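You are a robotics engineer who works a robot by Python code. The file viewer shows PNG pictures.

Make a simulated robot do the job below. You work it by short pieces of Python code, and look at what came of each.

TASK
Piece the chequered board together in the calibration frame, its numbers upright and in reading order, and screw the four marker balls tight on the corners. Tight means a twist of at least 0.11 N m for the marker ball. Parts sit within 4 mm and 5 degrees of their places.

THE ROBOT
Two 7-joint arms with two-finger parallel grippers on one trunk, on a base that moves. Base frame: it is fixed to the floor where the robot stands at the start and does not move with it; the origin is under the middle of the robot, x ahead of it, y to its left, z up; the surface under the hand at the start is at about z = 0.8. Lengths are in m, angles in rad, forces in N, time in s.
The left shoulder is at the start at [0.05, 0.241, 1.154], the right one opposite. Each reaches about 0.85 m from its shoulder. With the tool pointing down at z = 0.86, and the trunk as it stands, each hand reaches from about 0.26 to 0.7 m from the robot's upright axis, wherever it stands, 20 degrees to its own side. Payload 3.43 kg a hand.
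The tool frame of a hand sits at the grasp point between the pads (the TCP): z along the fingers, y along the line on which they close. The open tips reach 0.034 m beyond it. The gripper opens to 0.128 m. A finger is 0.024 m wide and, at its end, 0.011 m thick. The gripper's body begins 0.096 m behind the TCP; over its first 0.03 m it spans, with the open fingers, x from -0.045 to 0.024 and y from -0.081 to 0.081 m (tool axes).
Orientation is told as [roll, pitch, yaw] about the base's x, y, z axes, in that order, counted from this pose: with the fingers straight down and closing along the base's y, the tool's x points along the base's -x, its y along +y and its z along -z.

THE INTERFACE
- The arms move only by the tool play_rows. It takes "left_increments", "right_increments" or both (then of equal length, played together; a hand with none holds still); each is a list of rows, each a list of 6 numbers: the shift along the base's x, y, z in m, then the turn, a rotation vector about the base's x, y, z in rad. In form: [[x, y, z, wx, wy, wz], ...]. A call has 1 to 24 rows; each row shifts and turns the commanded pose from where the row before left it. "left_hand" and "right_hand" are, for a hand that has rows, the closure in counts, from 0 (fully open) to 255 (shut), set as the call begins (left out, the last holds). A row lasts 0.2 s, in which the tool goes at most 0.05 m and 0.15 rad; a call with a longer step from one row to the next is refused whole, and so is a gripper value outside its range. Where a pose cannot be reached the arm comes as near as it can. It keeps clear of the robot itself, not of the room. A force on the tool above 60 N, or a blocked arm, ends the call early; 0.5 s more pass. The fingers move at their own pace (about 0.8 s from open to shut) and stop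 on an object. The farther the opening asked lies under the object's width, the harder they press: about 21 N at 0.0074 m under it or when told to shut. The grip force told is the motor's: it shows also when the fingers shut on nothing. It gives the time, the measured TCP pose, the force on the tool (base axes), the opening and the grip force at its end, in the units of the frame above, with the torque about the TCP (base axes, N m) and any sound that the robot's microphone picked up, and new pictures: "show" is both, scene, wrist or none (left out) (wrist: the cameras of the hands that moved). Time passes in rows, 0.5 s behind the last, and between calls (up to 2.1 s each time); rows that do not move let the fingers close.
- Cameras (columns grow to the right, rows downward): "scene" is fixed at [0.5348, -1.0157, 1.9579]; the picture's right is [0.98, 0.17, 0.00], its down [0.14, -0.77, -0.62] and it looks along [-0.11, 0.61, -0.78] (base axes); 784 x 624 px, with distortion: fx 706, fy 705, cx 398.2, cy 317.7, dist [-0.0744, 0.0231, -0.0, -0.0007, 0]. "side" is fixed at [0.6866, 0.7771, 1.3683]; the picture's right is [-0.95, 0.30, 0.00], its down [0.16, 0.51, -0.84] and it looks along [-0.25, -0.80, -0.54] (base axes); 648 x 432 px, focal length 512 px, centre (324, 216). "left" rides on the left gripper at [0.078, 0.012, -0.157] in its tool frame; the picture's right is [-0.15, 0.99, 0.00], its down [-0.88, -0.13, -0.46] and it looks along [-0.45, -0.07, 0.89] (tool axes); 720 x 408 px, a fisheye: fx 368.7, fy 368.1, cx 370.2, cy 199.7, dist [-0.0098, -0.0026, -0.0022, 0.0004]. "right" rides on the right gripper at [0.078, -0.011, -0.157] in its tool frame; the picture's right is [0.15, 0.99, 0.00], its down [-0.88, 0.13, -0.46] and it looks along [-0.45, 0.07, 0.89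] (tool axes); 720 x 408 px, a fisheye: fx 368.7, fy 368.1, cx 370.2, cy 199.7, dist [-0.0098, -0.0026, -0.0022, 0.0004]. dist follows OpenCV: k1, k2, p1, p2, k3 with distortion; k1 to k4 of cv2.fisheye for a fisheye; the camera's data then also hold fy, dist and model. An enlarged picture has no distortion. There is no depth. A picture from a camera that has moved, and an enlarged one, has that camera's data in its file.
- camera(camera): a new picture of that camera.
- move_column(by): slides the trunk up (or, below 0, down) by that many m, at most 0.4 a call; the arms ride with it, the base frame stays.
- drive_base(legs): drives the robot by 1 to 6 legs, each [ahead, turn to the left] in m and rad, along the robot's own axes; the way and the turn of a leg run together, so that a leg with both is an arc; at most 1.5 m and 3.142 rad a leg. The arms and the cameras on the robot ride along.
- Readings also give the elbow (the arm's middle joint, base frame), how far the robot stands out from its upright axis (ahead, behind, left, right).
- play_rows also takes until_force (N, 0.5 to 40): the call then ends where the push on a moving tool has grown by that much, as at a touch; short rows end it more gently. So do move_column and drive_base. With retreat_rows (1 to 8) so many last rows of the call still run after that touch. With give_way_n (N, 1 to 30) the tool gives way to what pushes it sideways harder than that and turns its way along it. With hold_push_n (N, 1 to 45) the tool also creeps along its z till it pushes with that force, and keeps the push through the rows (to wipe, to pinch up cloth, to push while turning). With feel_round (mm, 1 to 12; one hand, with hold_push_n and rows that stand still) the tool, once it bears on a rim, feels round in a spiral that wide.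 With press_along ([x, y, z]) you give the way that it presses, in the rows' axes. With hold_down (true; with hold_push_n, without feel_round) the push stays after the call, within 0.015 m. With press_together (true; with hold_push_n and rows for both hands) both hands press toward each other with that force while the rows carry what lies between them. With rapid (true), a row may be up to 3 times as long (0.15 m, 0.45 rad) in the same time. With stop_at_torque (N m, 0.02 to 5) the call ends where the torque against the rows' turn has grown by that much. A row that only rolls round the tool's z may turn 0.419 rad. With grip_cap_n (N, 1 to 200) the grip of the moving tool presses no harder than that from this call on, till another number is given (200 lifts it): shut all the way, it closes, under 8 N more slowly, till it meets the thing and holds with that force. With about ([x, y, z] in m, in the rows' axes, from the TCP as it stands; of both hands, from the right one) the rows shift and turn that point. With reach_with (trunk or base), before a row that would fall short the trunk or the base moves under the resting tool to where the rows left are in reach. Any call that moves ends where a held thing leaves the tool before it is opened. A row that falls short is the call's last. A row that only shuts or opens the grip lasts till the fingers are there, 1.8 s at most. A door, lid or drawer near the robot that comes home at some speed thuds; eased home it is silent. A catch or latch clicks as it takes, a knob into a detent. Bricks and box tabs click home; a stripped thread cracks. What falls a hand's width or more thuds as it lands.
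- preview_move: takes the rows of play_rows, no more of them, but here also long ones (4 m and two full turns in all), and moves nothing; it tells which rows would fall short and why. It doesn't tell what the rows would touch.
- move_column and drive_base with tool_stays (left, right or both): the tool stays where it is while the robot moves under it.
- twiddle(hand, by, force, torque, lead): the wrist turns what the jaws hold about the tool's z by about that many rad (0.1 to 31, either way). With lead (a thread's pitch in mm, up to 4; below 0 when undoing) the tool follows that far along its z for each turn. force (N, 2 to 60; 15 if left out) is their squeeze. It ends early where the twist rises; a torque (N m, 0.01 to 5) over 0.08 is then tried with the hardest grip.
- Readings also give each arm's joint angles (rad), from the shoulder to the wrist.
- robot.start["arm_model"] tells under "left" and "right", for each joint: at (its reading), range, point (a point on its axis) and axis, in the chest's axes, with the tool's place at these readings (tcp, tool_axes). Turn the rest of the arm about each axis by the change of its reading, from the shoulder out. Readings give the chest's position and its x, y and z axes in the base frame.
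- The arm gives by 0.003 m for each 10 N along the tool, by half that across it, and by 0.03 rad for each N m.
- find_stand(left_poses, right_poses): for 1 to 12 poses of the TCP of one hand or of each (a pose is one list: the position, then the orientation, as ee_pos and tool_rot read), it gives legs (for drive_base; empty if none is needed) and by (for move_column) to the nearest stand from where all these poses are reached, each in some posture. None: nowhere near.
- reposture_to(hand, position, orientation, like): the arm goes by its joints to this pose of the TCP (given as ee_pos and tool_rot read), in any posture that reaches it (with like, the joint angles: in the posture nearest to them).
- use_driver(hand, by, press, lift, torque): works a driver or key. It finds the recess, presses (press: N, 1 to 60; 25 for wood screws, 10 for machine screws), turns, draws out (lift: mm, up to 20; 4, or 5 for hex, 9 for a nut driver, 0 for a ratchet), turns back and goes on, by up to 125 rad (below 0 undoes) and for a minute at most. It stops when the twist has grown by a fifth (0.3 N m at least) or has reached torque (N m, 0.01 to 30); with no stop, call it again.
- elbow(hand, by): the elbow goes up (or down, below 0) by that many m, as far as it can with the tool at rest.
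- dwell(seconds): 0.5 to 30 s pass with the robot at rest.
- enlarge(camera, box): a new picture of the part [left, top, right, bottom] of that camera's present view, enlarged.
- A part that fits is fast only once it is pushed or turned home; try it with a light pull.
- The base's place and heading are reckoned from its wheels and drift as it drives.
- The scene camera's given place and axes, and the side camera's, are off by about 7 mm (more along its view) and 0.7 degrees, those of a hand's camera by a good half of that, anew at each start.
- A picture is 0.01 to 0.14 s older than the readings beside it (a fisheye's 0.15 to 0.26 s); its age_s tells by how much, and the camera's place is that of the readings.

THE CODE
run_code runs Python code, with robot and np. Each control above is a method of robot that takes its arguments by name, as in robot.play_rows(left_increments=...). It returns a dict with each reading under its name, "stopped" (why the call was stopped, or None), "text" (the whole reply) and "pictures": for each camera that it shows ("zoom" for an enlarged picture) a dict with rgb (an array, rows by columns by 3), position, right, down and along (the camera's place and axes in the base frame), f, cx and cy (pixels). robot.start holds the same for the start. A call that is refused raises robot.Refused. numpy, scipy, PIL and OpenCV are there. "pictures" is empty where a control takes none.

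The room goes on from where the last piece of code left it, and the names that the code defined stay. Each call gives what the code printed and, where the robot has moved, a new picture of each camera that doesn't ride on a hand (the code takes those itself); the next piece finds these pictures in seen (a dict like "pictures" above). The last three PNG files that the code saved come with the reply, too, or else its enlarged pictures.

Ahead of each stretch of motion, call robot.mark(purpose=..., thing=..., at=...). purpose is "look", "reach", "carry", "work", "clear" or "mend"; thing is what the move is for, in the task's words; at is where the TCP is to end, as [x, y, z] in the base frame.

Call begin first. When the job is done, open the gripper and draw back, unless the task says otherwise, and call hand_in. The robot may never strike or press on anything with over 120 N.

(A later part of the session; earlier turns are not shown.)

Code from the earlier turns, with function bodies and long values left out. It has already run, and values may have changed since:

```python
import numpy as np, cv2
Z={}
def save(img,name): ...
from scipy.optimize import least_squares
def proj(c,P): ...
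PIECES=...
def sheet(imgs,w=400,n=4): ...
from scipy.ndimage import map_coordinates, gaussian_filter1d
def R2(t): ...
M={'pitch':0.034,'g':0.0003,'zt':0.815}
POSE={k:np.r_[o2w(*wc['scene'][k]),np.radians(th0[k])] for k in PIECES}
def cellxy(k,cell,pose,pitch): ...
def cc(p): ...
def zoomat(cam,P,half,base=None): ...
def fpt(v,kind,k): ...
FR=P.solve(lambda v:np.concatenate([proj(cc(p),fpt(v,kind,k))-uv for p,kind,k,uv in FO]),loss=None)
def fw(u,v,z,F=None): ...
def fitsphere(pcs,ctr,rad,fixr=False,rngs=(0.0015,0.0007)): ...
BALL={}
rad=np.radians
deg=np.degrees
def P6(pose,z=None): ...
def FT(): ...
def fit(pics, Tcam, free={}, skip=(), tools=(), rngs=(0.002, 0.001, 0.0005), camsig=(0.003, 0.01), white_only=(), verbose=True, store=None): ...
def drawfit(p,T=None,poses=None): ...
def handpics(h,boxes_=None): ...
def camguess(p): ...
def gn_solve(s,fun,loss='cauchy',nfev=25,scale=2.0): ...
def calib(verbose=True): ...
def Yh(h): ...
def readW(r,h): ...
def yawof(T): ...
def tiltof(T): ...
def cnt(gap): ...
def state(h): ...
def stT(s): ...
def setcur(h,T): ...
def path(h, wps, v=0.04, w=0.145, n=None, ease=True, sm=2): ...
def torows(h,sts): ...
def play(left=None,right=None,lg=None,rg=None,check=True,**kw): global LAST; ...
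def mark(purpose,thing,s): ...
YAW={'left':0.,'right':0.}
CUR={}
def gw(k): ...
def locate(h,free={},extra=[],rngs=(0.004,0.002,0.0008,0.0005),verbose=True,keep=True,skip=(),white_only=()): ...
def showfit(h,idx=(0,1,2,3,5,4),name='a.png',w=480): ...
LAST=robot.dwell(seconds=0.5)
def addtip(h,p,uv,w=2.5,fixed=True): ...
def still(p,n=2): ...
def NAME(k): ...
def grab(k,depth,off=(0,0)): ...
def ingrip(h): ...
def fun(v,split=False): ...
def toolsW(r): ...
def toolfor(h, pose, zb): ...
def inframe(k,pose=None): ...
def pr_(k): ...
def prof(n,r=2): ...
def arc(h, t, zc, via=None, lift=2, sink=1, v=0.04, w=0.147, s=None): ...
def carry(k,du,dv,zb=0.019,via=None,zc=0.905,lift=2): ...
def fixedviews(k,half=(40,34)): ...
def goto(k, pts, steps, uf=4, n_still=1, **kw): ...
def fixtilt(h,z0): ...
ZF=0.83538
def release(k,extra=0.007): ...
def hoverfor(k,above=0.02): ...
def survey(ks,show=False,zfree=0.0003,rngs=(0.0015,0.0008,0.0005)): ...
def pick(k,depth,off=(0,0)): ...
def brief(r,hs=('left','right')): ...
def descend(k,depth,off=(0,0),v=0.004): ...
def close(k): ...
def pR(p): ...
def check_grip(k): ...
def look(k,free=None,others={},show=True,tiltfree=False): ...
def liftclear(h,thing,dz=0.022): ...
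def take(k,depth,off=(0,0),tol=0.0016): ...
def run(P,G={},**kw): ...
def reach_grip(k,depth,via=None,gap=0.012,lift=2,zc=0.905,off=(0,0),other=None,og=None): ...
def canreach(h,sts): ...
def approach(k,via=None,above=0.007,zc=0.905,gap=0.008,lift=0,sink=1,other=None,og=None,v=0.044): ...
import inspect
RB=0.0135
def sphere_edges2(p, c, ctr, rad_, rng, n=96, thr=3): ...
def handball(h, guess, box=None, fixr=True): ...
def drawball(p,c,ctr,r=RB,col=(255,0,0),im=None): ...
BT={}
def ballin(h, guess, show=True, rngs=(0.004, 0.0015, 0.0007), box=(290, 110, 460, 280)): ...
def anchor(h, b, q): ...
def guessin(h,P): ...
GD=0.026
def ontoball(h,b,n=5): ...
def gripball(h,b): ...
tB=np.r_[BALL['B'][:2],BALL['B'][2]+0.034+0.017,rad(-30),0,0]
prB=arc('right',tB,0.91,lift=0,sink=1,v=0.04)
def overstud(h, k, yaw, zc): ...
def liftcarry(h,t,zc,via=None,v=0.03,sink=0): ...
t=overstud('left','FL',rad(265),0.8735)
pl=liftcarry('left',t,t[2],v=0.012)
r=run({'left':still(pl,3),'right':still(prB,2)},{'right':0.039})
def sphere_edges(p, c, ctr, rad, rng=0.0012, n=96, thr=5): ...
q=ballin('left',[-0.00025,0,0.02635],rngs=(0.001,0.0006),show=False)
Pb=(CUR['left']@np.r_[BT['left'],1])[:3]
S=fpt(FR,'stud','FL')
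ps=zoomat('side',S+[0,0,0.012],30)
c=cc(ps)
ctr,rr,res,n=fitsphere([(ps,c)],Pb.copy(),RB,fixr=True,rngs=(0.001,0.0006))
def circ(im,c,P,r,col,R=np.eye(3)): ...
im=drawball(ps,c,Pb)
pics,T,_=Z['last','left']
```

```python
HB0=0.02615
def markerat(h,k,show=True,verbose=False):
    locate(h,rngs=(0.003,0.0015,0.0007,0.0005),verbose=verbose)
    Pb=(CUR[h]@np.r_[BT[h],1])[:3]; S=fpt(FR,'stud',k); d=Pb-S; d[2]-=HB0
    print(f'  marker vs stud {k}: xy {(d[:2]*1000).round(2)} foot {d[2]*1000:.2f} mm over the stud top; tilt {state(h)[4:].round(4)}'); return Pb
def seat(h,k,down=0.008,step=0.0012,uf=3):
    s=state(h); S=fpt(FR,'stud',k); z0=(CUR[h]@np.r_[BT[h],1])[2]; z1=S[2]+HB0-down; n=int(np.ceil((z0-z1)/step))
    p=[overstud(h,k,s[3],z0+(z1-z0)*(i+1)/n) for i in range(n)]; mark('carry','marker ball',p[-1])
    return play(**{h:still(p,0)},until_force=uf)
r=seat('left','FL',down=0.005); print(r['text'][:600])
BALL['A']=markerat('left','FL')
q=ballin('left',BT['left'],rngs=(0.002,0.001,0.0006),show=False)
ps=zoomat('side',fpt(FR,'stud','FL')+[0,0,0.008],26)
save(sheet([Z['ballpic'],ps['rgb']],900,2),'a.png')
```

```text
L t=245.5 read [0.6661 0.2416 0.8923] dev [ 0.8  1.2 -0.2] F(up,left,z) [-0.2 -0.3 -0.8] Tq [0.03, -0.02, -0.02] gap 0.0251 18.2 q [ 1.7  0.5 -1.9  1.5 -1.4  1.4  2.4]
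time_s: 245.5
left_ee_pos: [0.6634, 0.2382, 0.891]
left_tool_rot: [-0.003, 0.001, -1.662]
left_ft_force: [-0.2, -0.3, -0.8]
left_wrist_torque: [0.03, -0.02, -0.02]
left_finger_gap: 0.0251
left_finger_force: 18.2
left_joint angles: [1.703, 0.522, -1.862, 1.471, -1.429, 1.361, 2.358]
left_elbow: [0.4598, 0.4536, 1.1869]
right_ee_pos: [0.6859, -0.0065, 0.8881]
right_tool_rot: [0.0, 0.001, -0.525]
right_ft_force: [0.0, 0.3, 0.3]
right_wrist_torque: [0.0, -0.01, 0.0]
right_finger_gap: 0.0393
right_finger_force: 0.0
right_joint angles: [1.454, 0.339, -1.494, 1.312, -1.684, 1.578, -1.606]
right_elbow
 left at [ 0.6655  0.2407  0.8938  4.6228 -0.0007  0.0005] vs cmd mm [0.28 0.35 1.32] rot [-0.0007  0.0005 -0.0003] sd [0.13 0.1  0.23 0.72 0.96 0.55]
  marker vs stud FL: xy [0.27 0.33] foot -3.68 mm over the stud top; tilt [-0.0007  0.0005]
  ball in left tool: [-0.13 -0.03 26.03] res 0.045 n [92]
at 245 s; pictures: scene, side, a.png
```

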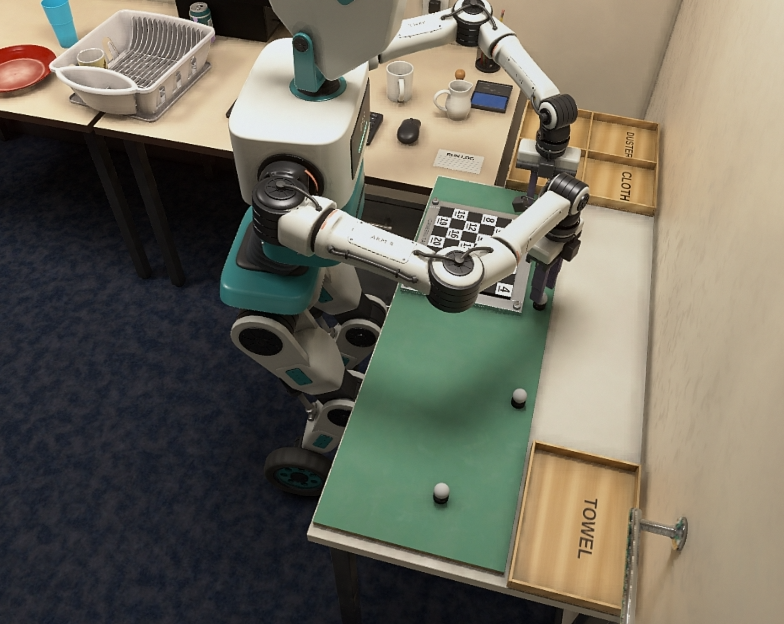

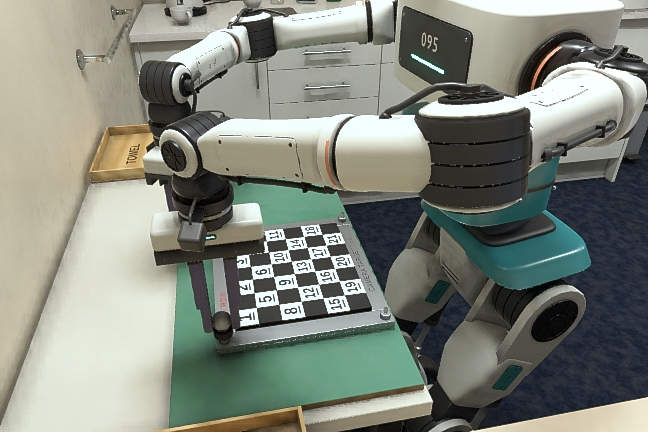

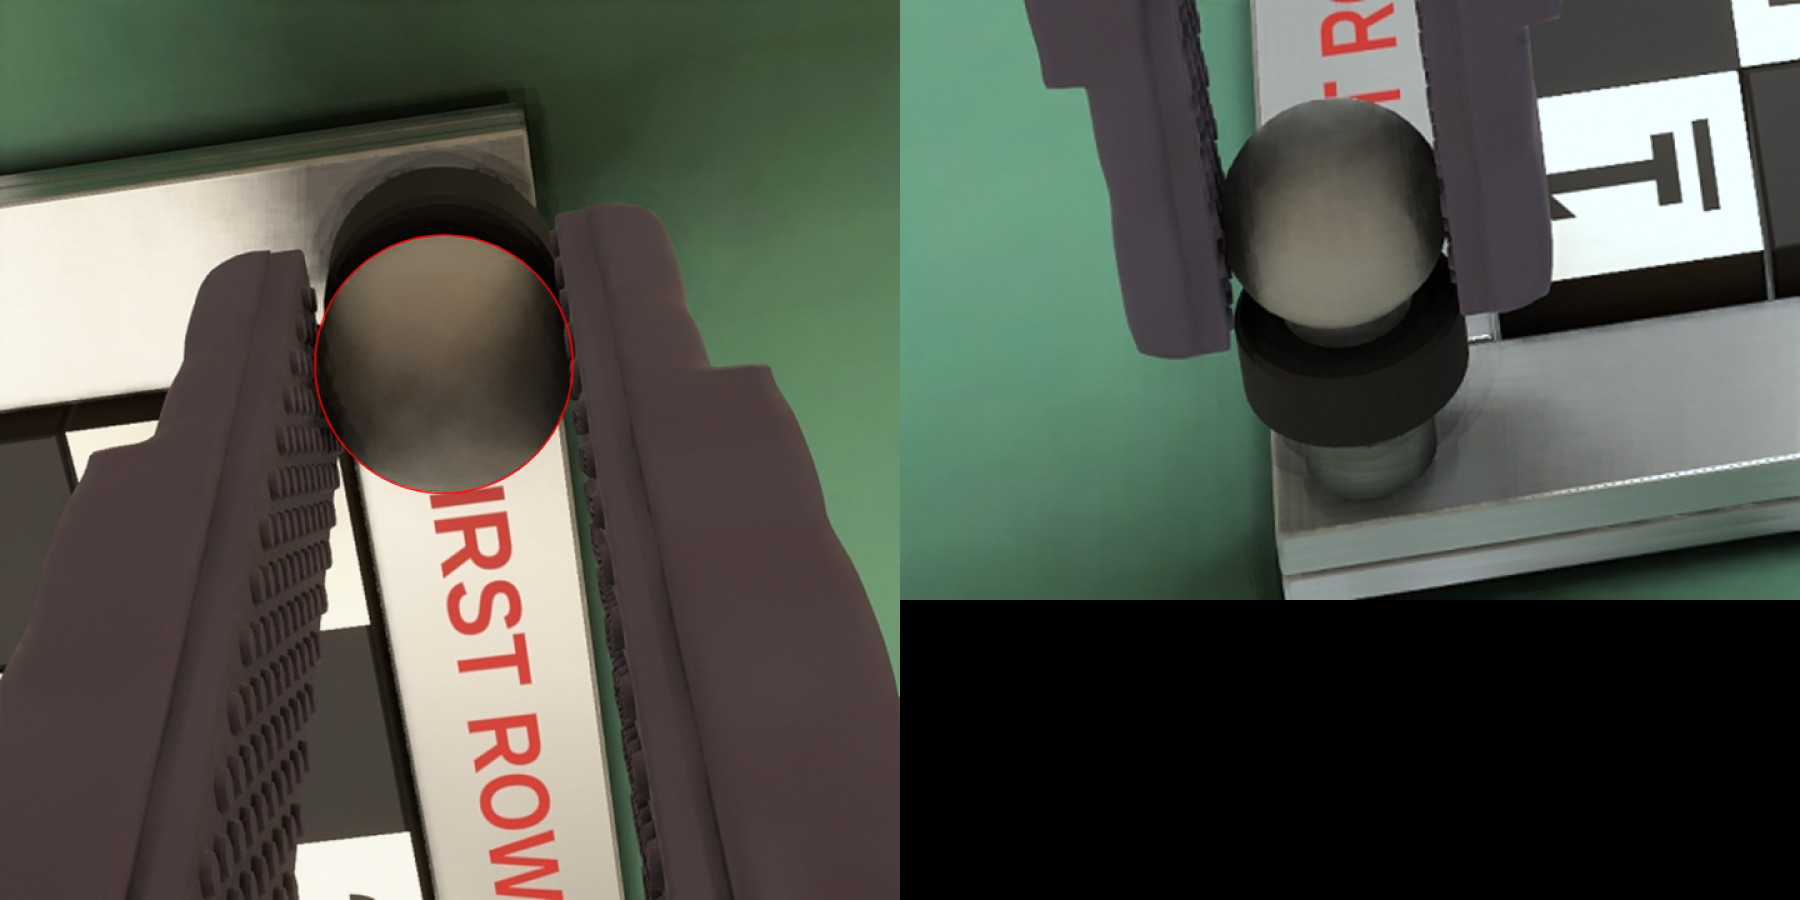

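```python
r=seat('left','FL',down=0.0105,step=0.001,uf=3); print(r['stopped']); print(r['text'][-500:])
BALL['A']=markerat('left','FL')
q=ballin('left',BT['left'],rngs=(0.002,0.001,0.0006),show=False)
ps=zoomat('side',fpt(FR,'stud','FL')+[0,0,0.008],26)
save(sheet([Z['ballpic'],ps['rgb']],900,2),'a.png')
```

```text
L t=246.1 read [0.6649 0.2395 0.8927] dev [0. 0. 0.] F(up,left,z) [ 0.1  0.1 -0.1] Tq [-0.01, 0.02, -0.02] gap 0.0251 18.0 q [ 1.7  0.5 -1.9  1.5 -1.4  1.4  2.4]
   stopped in row 1 (left hand): the force on the tool changed by as much as was asked; the commanded pose now lies on the row's line, as far along as the tool got ["stopped in row 1 (left hand): the force on the tool changed by as much as was asked; the commanded pose now lies on the row's line, as far along as the tool got"]
stopped in row 1 (left hand): the force on the tool changed by as much as was asked; the commanded pose now lies on the row's line, as far along as the tool got
 [0.5109, -0.2496, 1.1257]
left joints allow a turn about the tool's z of: [5.236, -0.873]
trunk travel left (down, up): [-0.328, 0.073]
robot x, y, heading: [0.1514, 0.0566, 0.038]
stands out: [0.588, 0.28, 0.449, 0.389]
chest position: [0.1494, 0.0578, 1.1572]
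chest axes: [[0.9991, 0.0417, 0.0], [-0.0417, 0.9991, 0.0], [0.0, 0.0, 1.0]]
stopped in row 1 (left hand): the force on the tool changed by as much as was asked; the commanded pose now lies on the row's line, as far along as the tool got
 left at [ 0.6653  0.2404  0.8927  4.6222 -0.0003  0.0009] vs cmd mm [ 0.33  0.9  -0.  ] rot [-0.0017 -0.0016 -0.0001] sd [0.13 0.1  0.22 0.72 0.96 0.55]
  marker vs stud FL: xy [ 0.05 -0.04] foot -4.83 mm over the stud top; tilt [-0.0003  0.0009]
  ball in left tool: [-0.18 -0.03 26.15] res 0.043 n [95]
at 246 s; pictures: scene, side, a.png
```

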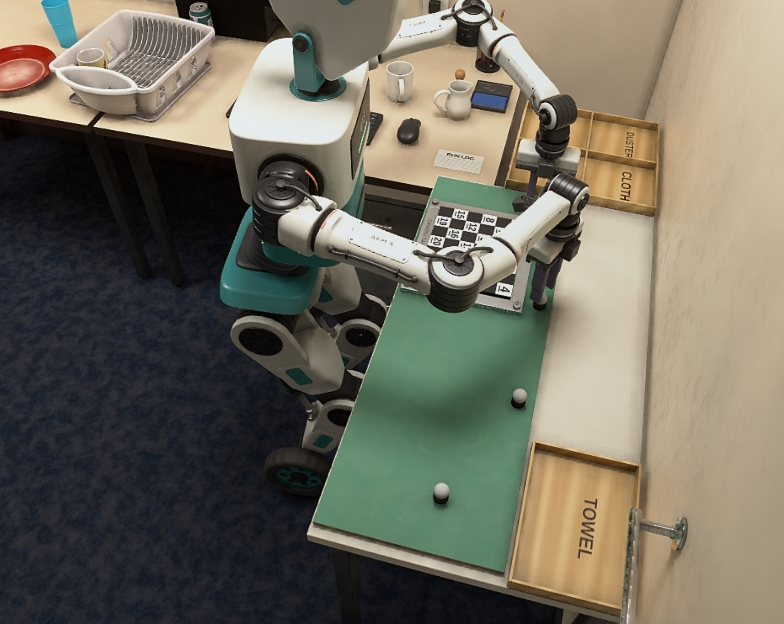

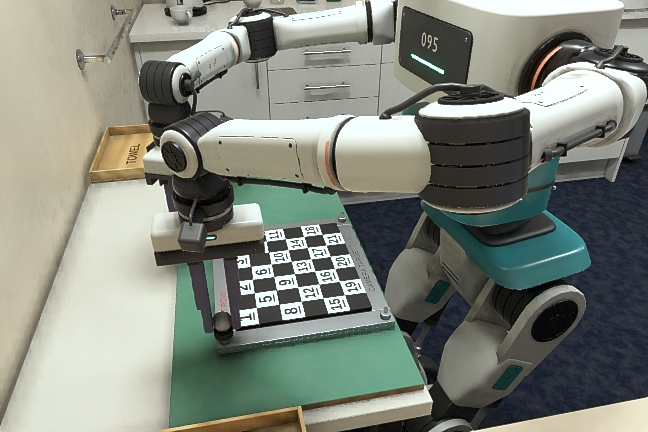

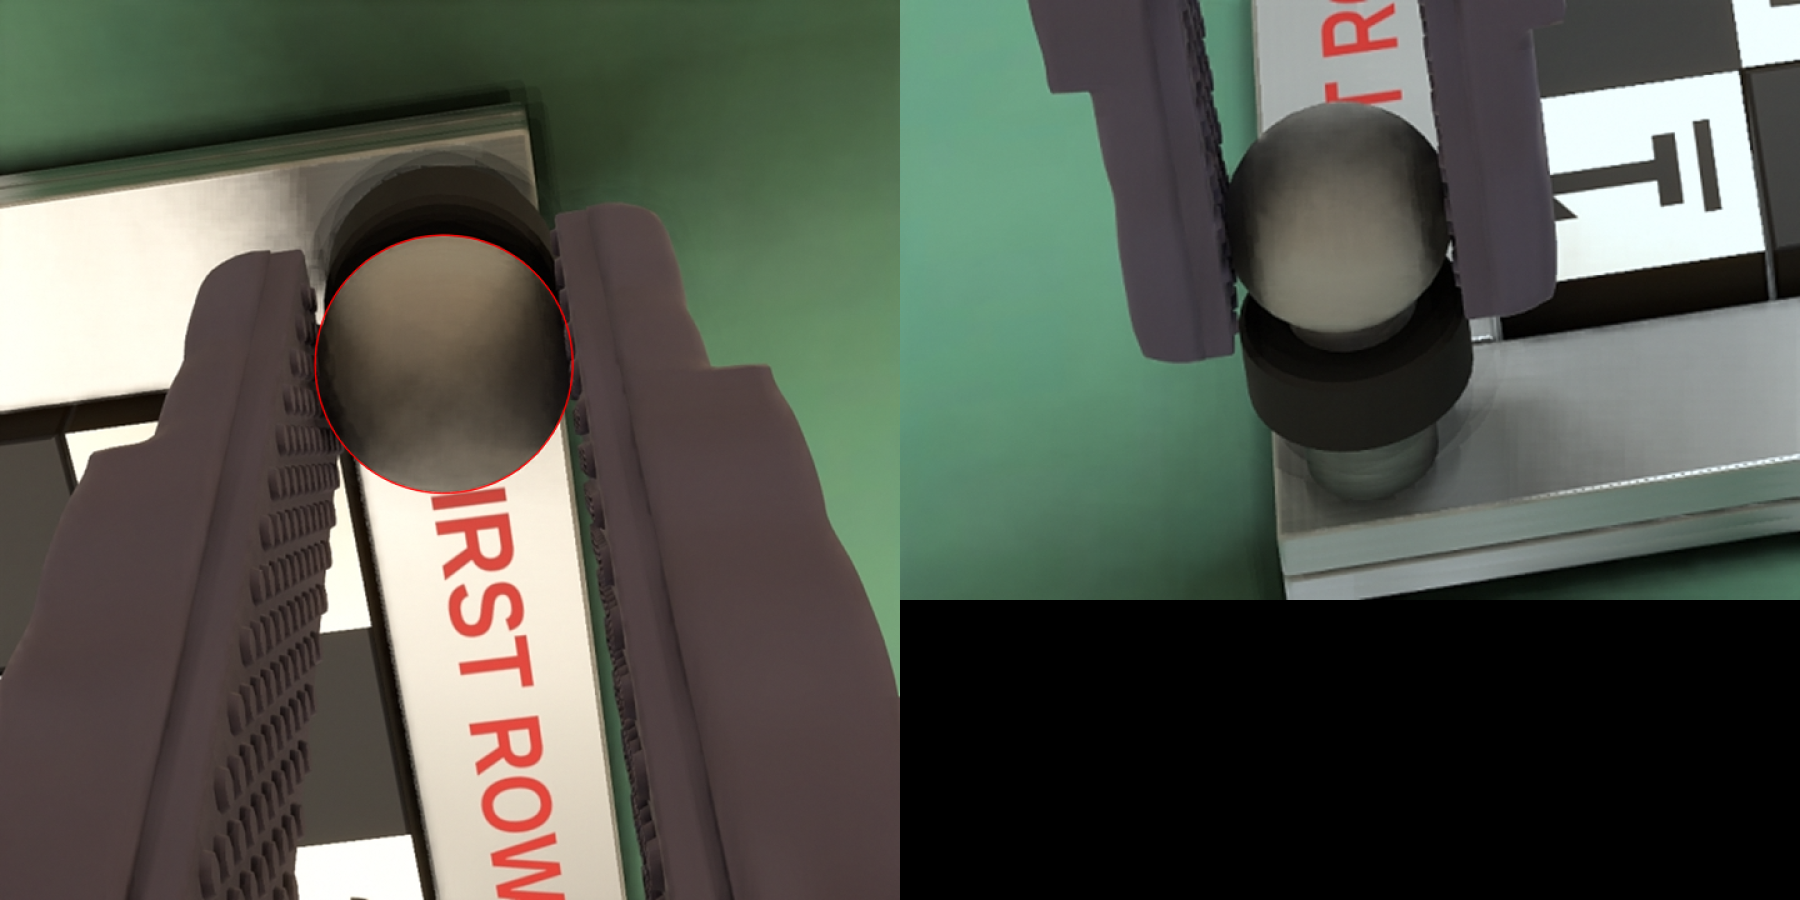

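```python
old={k:inframe(k).copy() for k in PIECES}; P0=dict(POSE)
survey([1,8,12,19,20,17,18,16,9,13,14],True)
for k in [1,8,12,19,20,17,18,16,9,13,14]: print(k,(inframe(k)-old[k])[:2].round(2))
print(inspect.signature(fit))
```

```text
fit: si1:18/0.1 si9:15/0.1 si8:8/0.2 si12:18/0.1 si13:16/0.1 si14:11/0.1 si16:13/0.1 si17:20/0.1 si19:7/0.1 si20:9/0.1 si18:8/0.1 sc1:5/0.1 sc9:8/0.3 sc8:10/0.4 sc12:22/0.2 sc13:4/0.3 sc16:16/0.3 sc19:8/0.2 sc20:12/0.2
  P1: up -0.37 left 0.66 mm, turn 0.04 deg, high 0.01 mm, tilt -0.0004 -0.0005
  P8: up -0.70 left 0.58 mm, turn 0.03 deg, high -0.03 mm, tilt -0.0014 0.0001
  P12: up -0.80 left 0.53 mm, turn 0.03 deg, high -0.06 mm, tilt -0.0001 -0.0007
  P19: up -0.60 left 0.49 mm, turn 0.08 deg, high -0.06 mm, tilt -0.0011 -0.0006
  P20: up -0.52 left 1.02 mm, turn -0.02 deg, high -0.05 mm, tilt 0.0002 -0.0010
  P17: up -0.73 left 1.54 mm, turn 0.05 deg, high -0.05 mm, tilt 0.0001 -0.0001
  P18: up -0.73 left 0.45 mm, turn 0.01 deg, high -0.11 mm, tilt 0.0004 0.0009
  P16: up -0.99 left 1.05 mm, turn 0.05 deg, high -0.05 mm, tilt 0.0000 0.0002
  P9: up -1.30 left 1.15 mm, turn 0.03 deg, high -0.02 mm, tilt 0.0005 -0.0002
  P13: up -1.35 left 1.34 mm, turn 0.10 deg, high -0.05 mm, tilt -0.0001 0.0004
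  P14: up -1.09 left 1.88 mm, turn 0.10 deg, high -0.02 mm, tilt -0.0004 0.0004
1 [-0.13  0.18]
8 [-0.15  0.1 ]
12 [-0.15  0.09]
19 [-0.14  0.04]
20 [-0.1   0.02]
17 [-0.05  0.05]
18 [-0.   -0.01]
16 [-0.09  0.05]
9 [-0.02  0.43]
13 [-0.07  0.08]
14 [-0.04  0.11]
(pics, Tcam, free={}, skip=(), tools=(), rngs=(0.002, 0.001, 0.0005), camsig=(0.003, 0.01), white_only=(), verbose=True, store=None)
at 246 s; pictures: b.png
```

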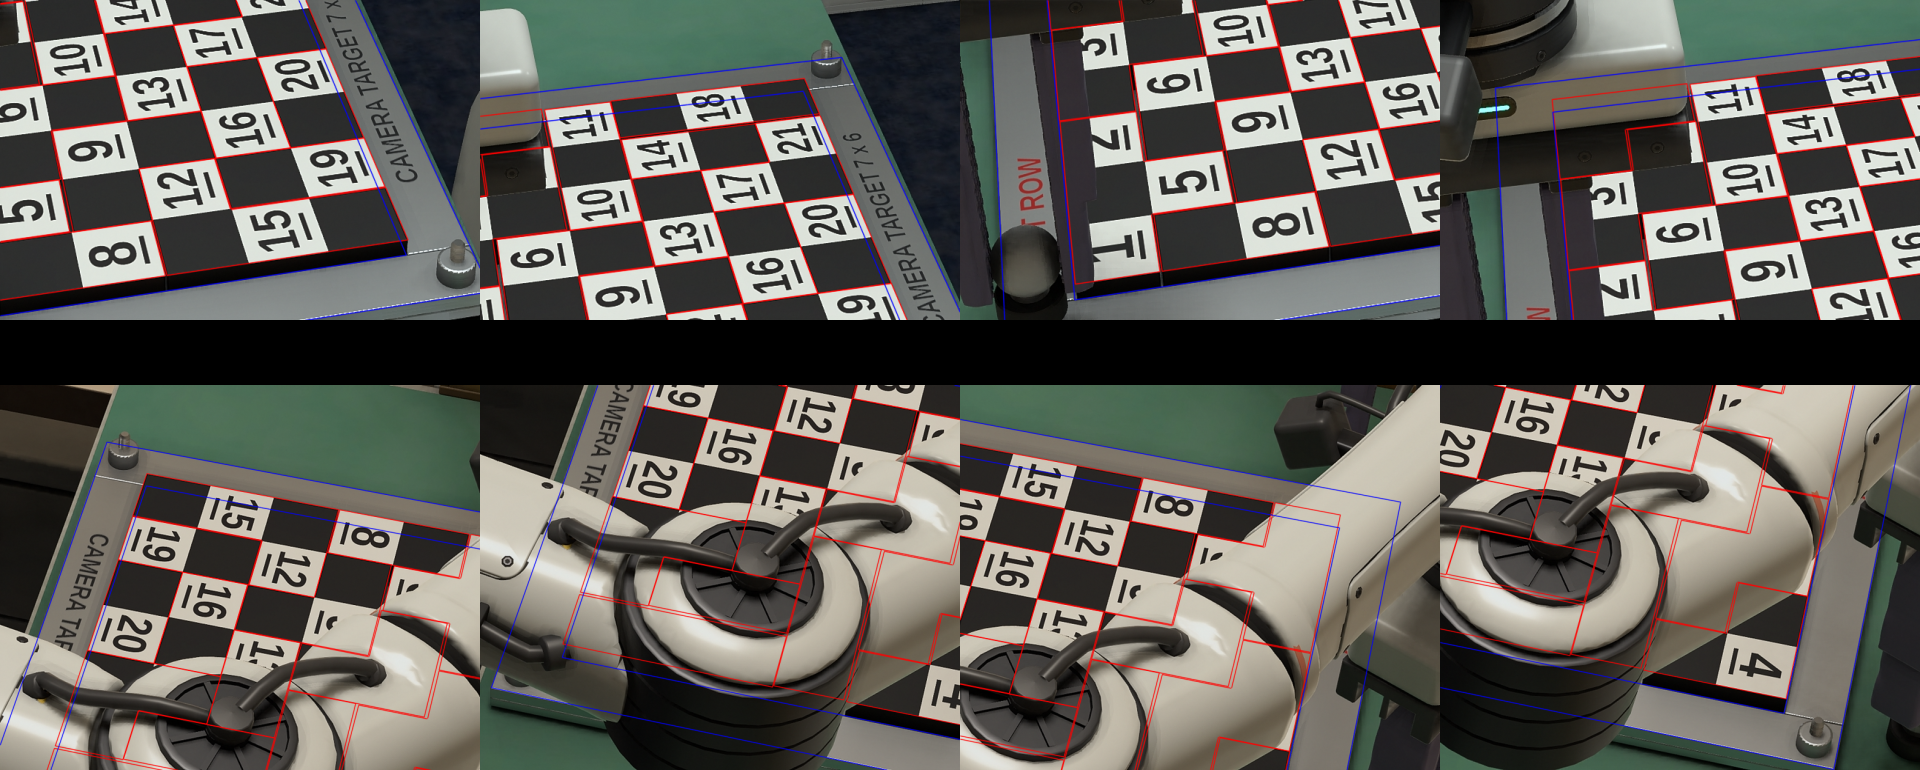

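```python
def roll(h,ang,push=3,stop=0.1,step=0.4):
    global LAST
    n=int(np.ceil(ang/step))+1; f=np.r_[0.5,np.ones(n-2),0.5]; f=f/f.sum()*ang
    s=state(h); mark('work','marker ball',s); rows=[[0,0,0,0,0,-float(a)] for a in f]+[[0]*6]
    pv=robot.preview_move(**{h+'_increments':rows})['text']
    if not pv.startswith('every'): print(pv); return None
    q0=LAST[h+'_joint angles'][6]
    r=robot.play_rows(**{h+'_increments':rows},hold_push_n=push,stop_at_torque=stop); LAST=r
    sync(h,s[3]+(r[h+'_joint angles'][6]-q0)*(1 if h=='left' else -1)); print(short(r,h)); return r
def sync(h,yaw):
    YAW[h]=yaw; setcur(h,readW(LAST,h))
def short(r,h):
    o='right_' if h=='left' else 'left_'; skip=(o,'chest','stands out','robot x','trunk travel',h+'_elbow')
    return '\n'.join(l for l in r['text'].split('\n') if not l.startswith(skip))
r=roll('left',4.8); print(state('left'))
```

```text
time_s: 249.5
left_ee_pos: [0.663, 0.2369, 0.8916]
left_tool_rot: [-0.001, 0.0, -0.177]
left_ft_force: [0.6, 0.5, 2.7]
left_wrist_torque: [-0.02, 0.0, 0.03]
left_finger_gap: 0.0251
left_finger_force: 17.9
left_joint angles: [1.583, 0.545, -1.686, 1.475, -1.548, 1.463, -2.431]
left joints allow a turn about the tool's z of: [0.524, -5.411]
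[ 0.66564944  0.24026987  0.89287881 -0.17582984 -0.00081386 -0.00023369]
at 250 s; pictures: scene, side
```

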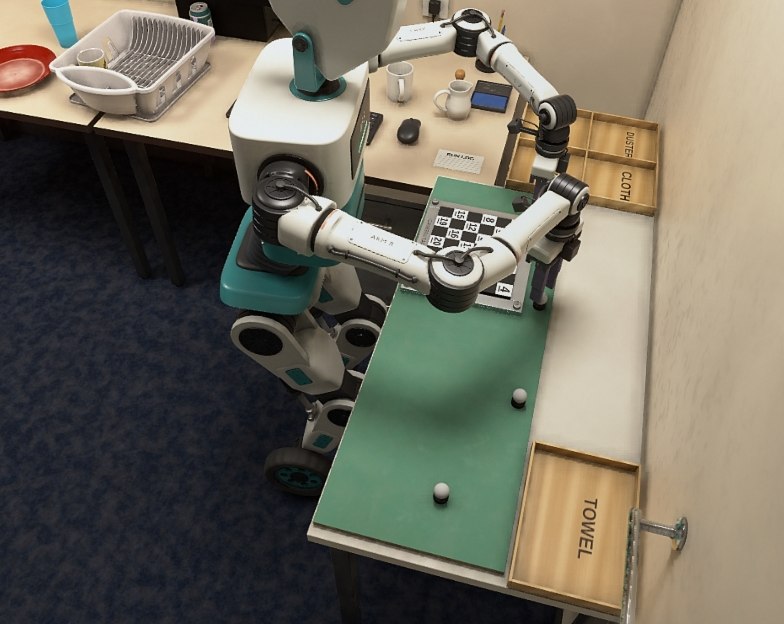

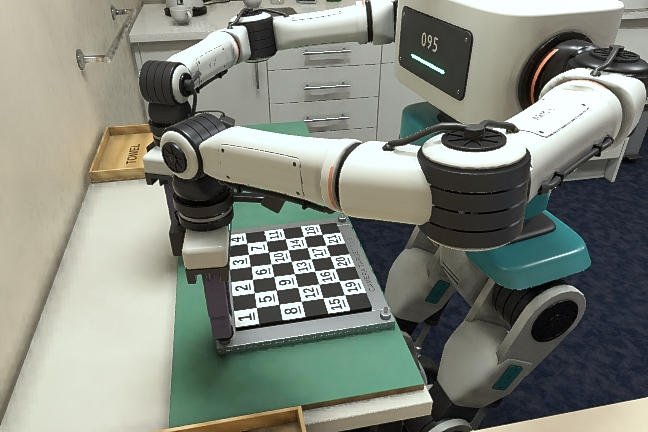

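```python
def framefit(show=False,ks=None):
    # refit the pieces with the fixed cameras and carry the frame along with their common shift
    ks=ks or list(PIECES); P0={k:POSE[k].copy() for k in ks}
    pics=[zoomat('side',fw(u,v,ZF),44) for u,v in((-0.045,0.055),(-0.045,-0.055),(0.045,0.055),(0.045,-0.055))]+[zoomat('scene',fw(u,v,ZF),42) for u,v in((-0.04,0.055),(-0.04,-0.055),(0.04,0.055),(0.04,-0.055))]
    _,fp,sd=fit(pics,{},free={k:[0.001,0.001,0.015,0.0003,0.003,0.003] for k in ks},tools=toolsW(),rngs=(0.002,0.001,0.0005),verbose=False)
    A=np.array([cellxy(k,c,P6(P0[k]),M['pitch']) for k in ks for c in PIECES[k]]); B=np.array([cellxy(k,c,P6(fp[k]),M['pitch']) for k in ks for c in PIECES[k]]); c0=FR['F'][:2]
    s=least_squares(lambda x:(((A-c0)@R2(x[2]).T+c0+x[:2]-B).ravel())/1e-4,[0,0,0],loss='cauchy',x_scale=1e-3).x
    print('  frame shift mm',(s[:2]*1000).round(2),'deg',round(deg(s[2]),3),'median misfit',np.median(np.linalg.norm((A-c0)@R2(s[2]).T+c0+s[:2]-B,axis=1)).round(5)*1000)
    moveframe(s)
    if show: save(sheet([drawfit(p) for p in pics],480,4),'b.png')
    return s
def moveframe(s):
    c0=FR['F'][:2].copy()
    for k in PIECES: p=P6(POSE[k]).copy(); p[:2]=R2(s[2])@(p[:2]-c0)+c0+s[:2]; p[2]+=s[2]; POSE[k]=p
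    FR['F']=FR['F']+s
F00=FR['F'].copy()
POSE.update(P0); framefit()
Pb=markerat('left','FL')
q=ballin('left',BT['left'],rngs=(0.002,0.001,0.0006),show=False); BALL['A']=(CUR['left']@np.r_[q,1])[:3]; print(((BALL['A']-fpt(FR,'stud','FL'))*1000-[0,0,26.15]).round(2))
ps=zoomat('side',fpt(FR,'stud','FL')+[0,0,0.008],26)
save(sheet([Z['ballpic'],ps['rgb']],900,2),'a.png')
```

```text
frame shift mm [-0.06  0.11] deg 0.053 median misfit 0.030000000000000002
 left at [ 0.665   0.2403  0.8917 -0.1475 -0.0014  0.0019] vs cmd mm [-0.67  0.   -1.18] rot [-0.0006  0.0021  0.0284] sd [0.06 0.03 0.1  0.53 0.69 0.24]
  marker vs stud FL: xy [ 0.16 -0.17] foot -5.80 mm over the stud top; tilt [-0.0014  0.0019]
  ball in left tool: [-0.21 -0.01 26.18] res 0.038 n [87]
[ 0.12 -0.19 -5.64]
at 250 s; pictures: a.png
```

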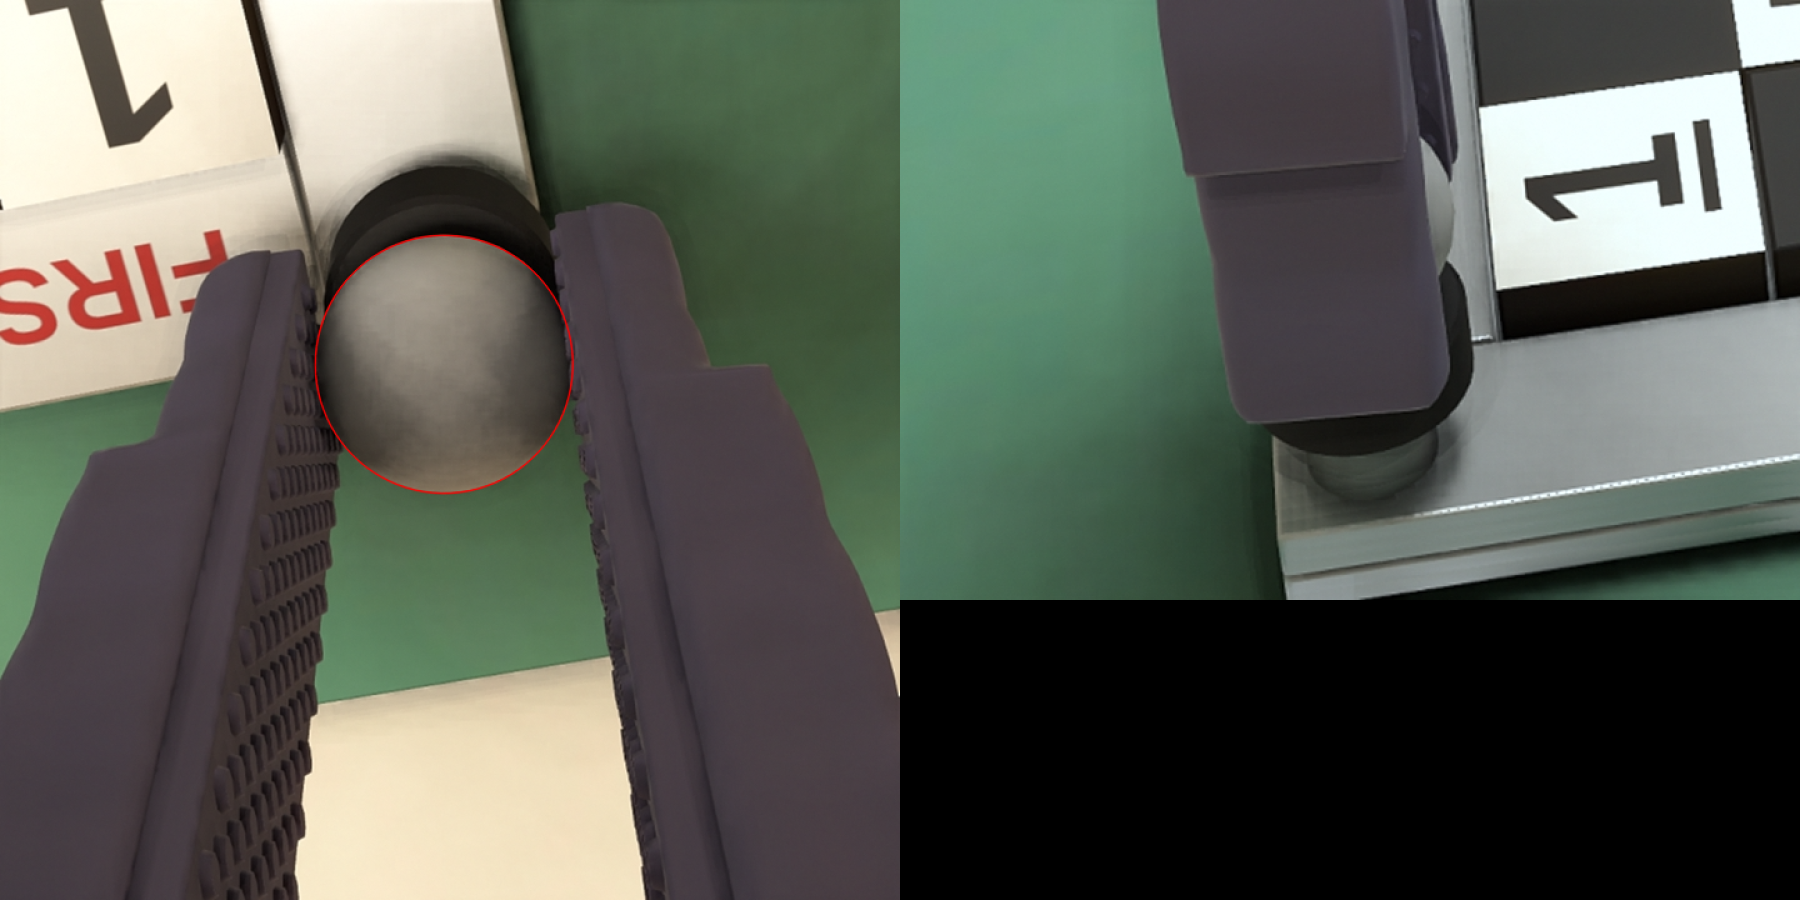

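```python
def twid(h,by=31,lead=1.0,torque=0.16,force=15):
    global LAST
    s=state(h); mark('work','marker ball',s); q0=LAST[h+'_joint angles'][6]
    r=robot.twiddle(hand=h,by=by,force=force,torque=torque,lead=lead); LAST=r
    sync(h,s[3]+(r[h+'_joint angles'][6]-q0)*(1 if h=='left' else -1)); print(short(r,h)); return r
r=twid('left'); print(state('left'))
```

```text
time_s: 316.1
left_ee_pos: [0.6622, 0.2369, 0.8882]
left_tool_rot: [0.01, 0.004, -0.368]
left_ft_force: [0.0, -0.5, 0.0]
left_mean force: [0.13, -0.05, -0.2]
left_wrist_torque: [0.0, -0.02, 0.01]
left_finger_gap: 0.0406
left_finger_force: 0.0
left_joint angles: [1.442, 0.539, -1.484, 1.477, -1.689, 1.59, -2.62]
fingers rolled: 19.024
strokes: 7
[ 0.66484674  0.2402682   0.88945883 -0.36686626  0.01093981 -0.00026143]
at 316 s; pictures: scene, side
```

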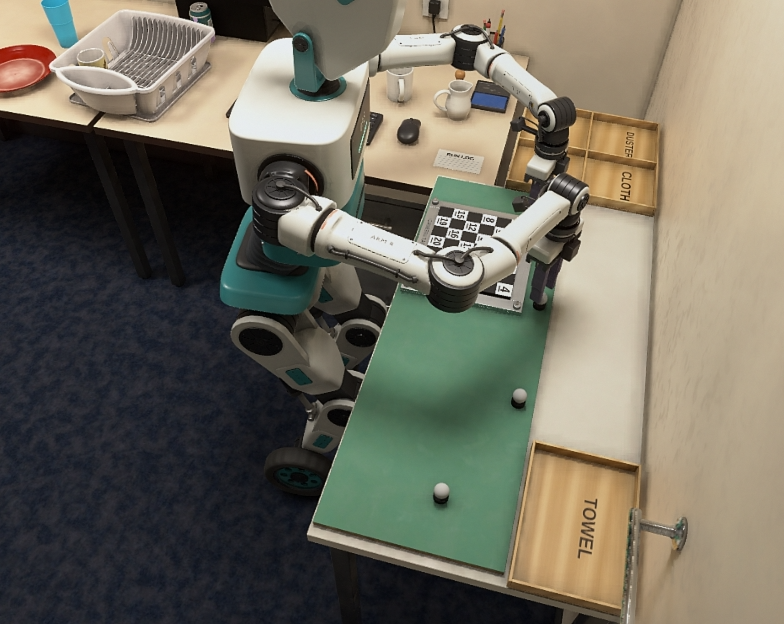

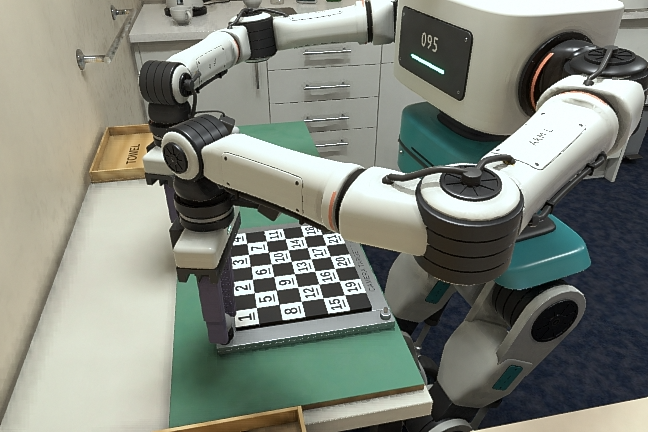

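```python
print(r['stopped'],[k for k in r if not k.startswith(('left','right'))]); print(r['text'][-400:])
def ballheight(h,k,b,show=True):
    framefit(); locate(h,rngs=(0.003,0.0015,0.0007,0.0005),verbose=False)
    S=fpt(FR,'stud',k); q=ballin(h,guessin(h,BALL[b]),rngs=(0.003,0.001,0.0006),show=False); BALL[b]=(CUR[h]@np.r_[q,1])[:3]
    print('  foot vs stud top (hand cam)',((BALL[b]-S)*1000-[0,0,26.15]).round(2))
    ps=zoomat('side',S+[0,0,0.004],24); pc=zoomat('scene',S+[0,0,0.004],20)
    if show: save(sheet([Z['ballpic'],ps['rgb'],pc['rgb']],640,3),'a.png')
BALL['A']=BALL['A']-[0,0,0.003]; ballheight('left','FL','A')
```

```text
None ['stopped', 'text', 'time_s', 'trunk travel left (down, up)', 'robot x, y, heading', 'stands out', 'chest position', 'chest axes', 'fingers rolled', 'strokes', 'pictures']
: 0.1
right_joint angles: [1.454, 0.337, -1.494, 1.312, -1.684, 1.578, -1.606]
right_elbow: [0.5109, -0.2496, 1.1257]
trunk travel left (down, up): [-0.328, 0.073]
robot x, y, heading: [0.1513, 0.0566, 0.038]
stands out: [0.588, 0.28, 0.448, 0.389]
chest position: [0.1494, 0.0578, 1.1572]
chest axes: [[0.9991, 0.0417, 0.0], [-0.0417, 0.9991, 0.0], [0.0, 0.0, 1.0]]
fingers rolled: 19.024
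strokes: 7
  frame shift mm [-0.01  0.  ] deg 0.001 median misfit 0.04
 left at [ 0.6642  0.2402  0.8891 -0.3673  0.0117 -0.0007] vs cmd mm [-0.69 -0.02 -0.36] rot [ 0.0007 -0.0004 -0.0005] sd [0.06 0.03 0.12 0.6  0.57 0.27]
  ball in left tool: [-0.89  0.02 26.7 ] res 0.022 n [81]
  foot vs stud top (hand cam) [ 0.01 -0.12 -8.76]
at 316 s; pictures: a.png
```

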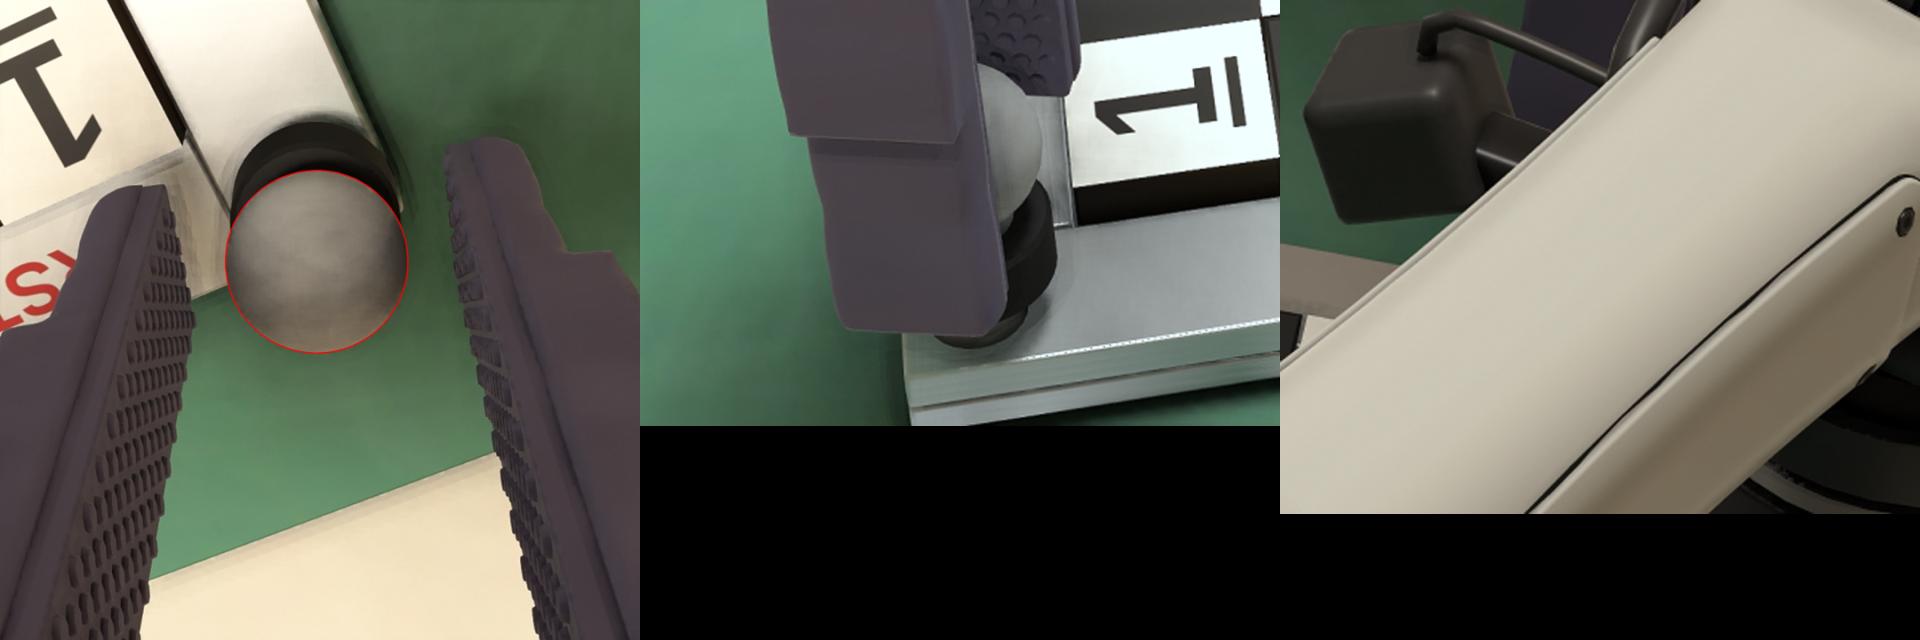

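```python
r=twid('left',by=15); print(r['stopped']); ballheight('left','FL','A')
```

```text
time_s: 348.9
left_ee_pos: [0.6627, 0.2369, 0.8878]
left_tool_rot: [0.001, -0.01, 2.649]
left_ft_force: [0.1, -0.1, 0.0]
left_mean force: [-0.01, -0.06, -0.05]
left_wrist_torque: [0.0, 0.02, -0.03]
left_finger_gap: 0.0406
left_finger_force: 0.0
left_joint angles: [1.349, 0.525, -1.346, 1.466, -1.772, 1.67, 0.374]
fingers rolled: 3.211
strokes: 4
stopped: the twist at the wrist rose to the torque asked for
the twist at the wrist rose to the torque asked for
  frame shift mm [-0.  0.] deg -0.002 median misfit 0.030000000000000002
 left at [0.665  0.2403 0.8887 2.6485 0.0044 0.0087] vs cmd mm [-0.35  0.03 -0.38] rot [ 0.0003 -0.0002 -0.0017] sd [0.08 0.04 0.14 0.67 0.67 0.38]
  ball in left tool: [ 0.12 -0.04 26.64] res 0.021 n [89]
  foot vs stud top (hand cam) [-0.12  0.01 -9.13]
at 349 s; pictures: scene, side, a.png
```

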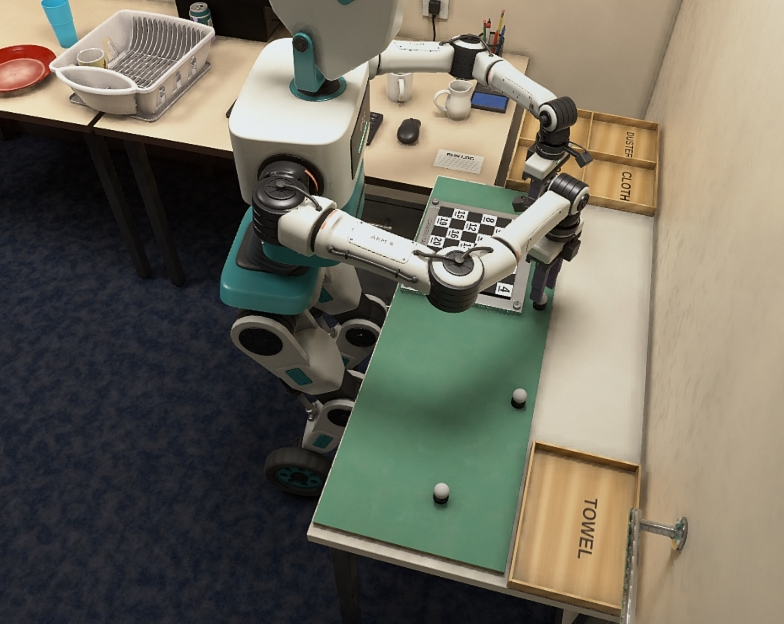

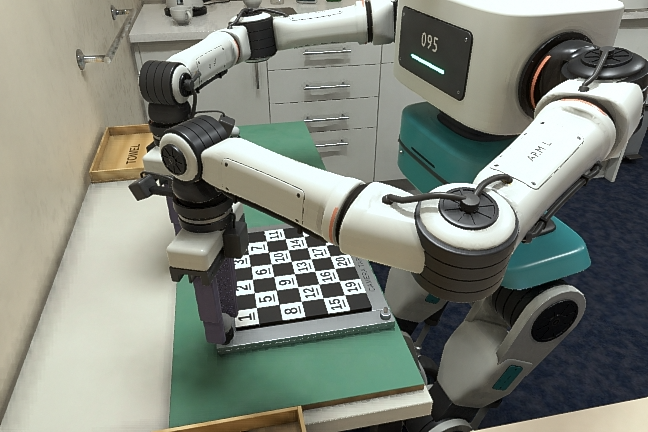

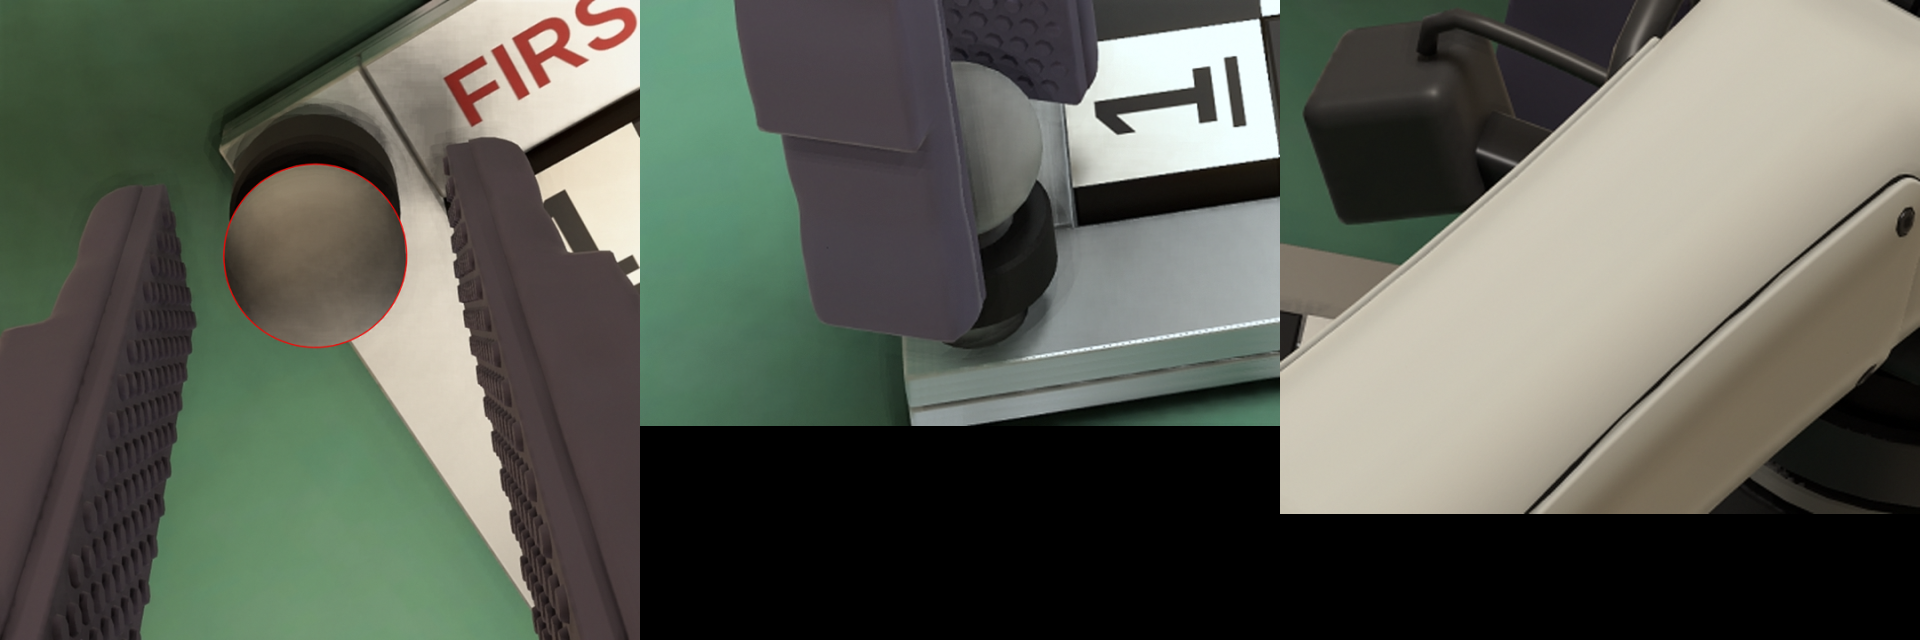

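```python
print(LAST['left_elbow'],LAST['right_elbow'],state('left'),state('right'))
def testroll(h,k,y0,span=4.8,pre=[]):
    S=fpt(FR,'stud',k); z=0.893
    sts=pre+[np.r_[S[:2],z+0.03,rad(y0),0,0],np.r_[S[:2],z,rad(y0),0,0]]+[np.r_[S[:2],z,rad(y0)-a,0,0] for a in np.arange(0.4,span+0.01,0.4)]
    print(h,k,y0,canreach(h,sts)[:700])
testroll('right','FR',0)
for y0 in (30,0,-30): testroll('right','NR',y0,pre=[np.r_[0.55,-0.1,0.93,rad(y0/2-15),0,0]])
```

```text
[0.4559, 0.4506, 1.1007] [0.5109, -0.2496, 1.1257] [0.66500149 0.24029728 0.88867362 2.64847293 0.00436239 0.00869091] [ 0.6895301  -0.0058907   0.88925081 -0.52359878  0.          0.        ]
right FR 0 every row is in reach
right NR 30 every row is in reach
right NR 0 every row is in reach
right NR -30 every row is in reach
at 349 s; pictures: scene, side
```

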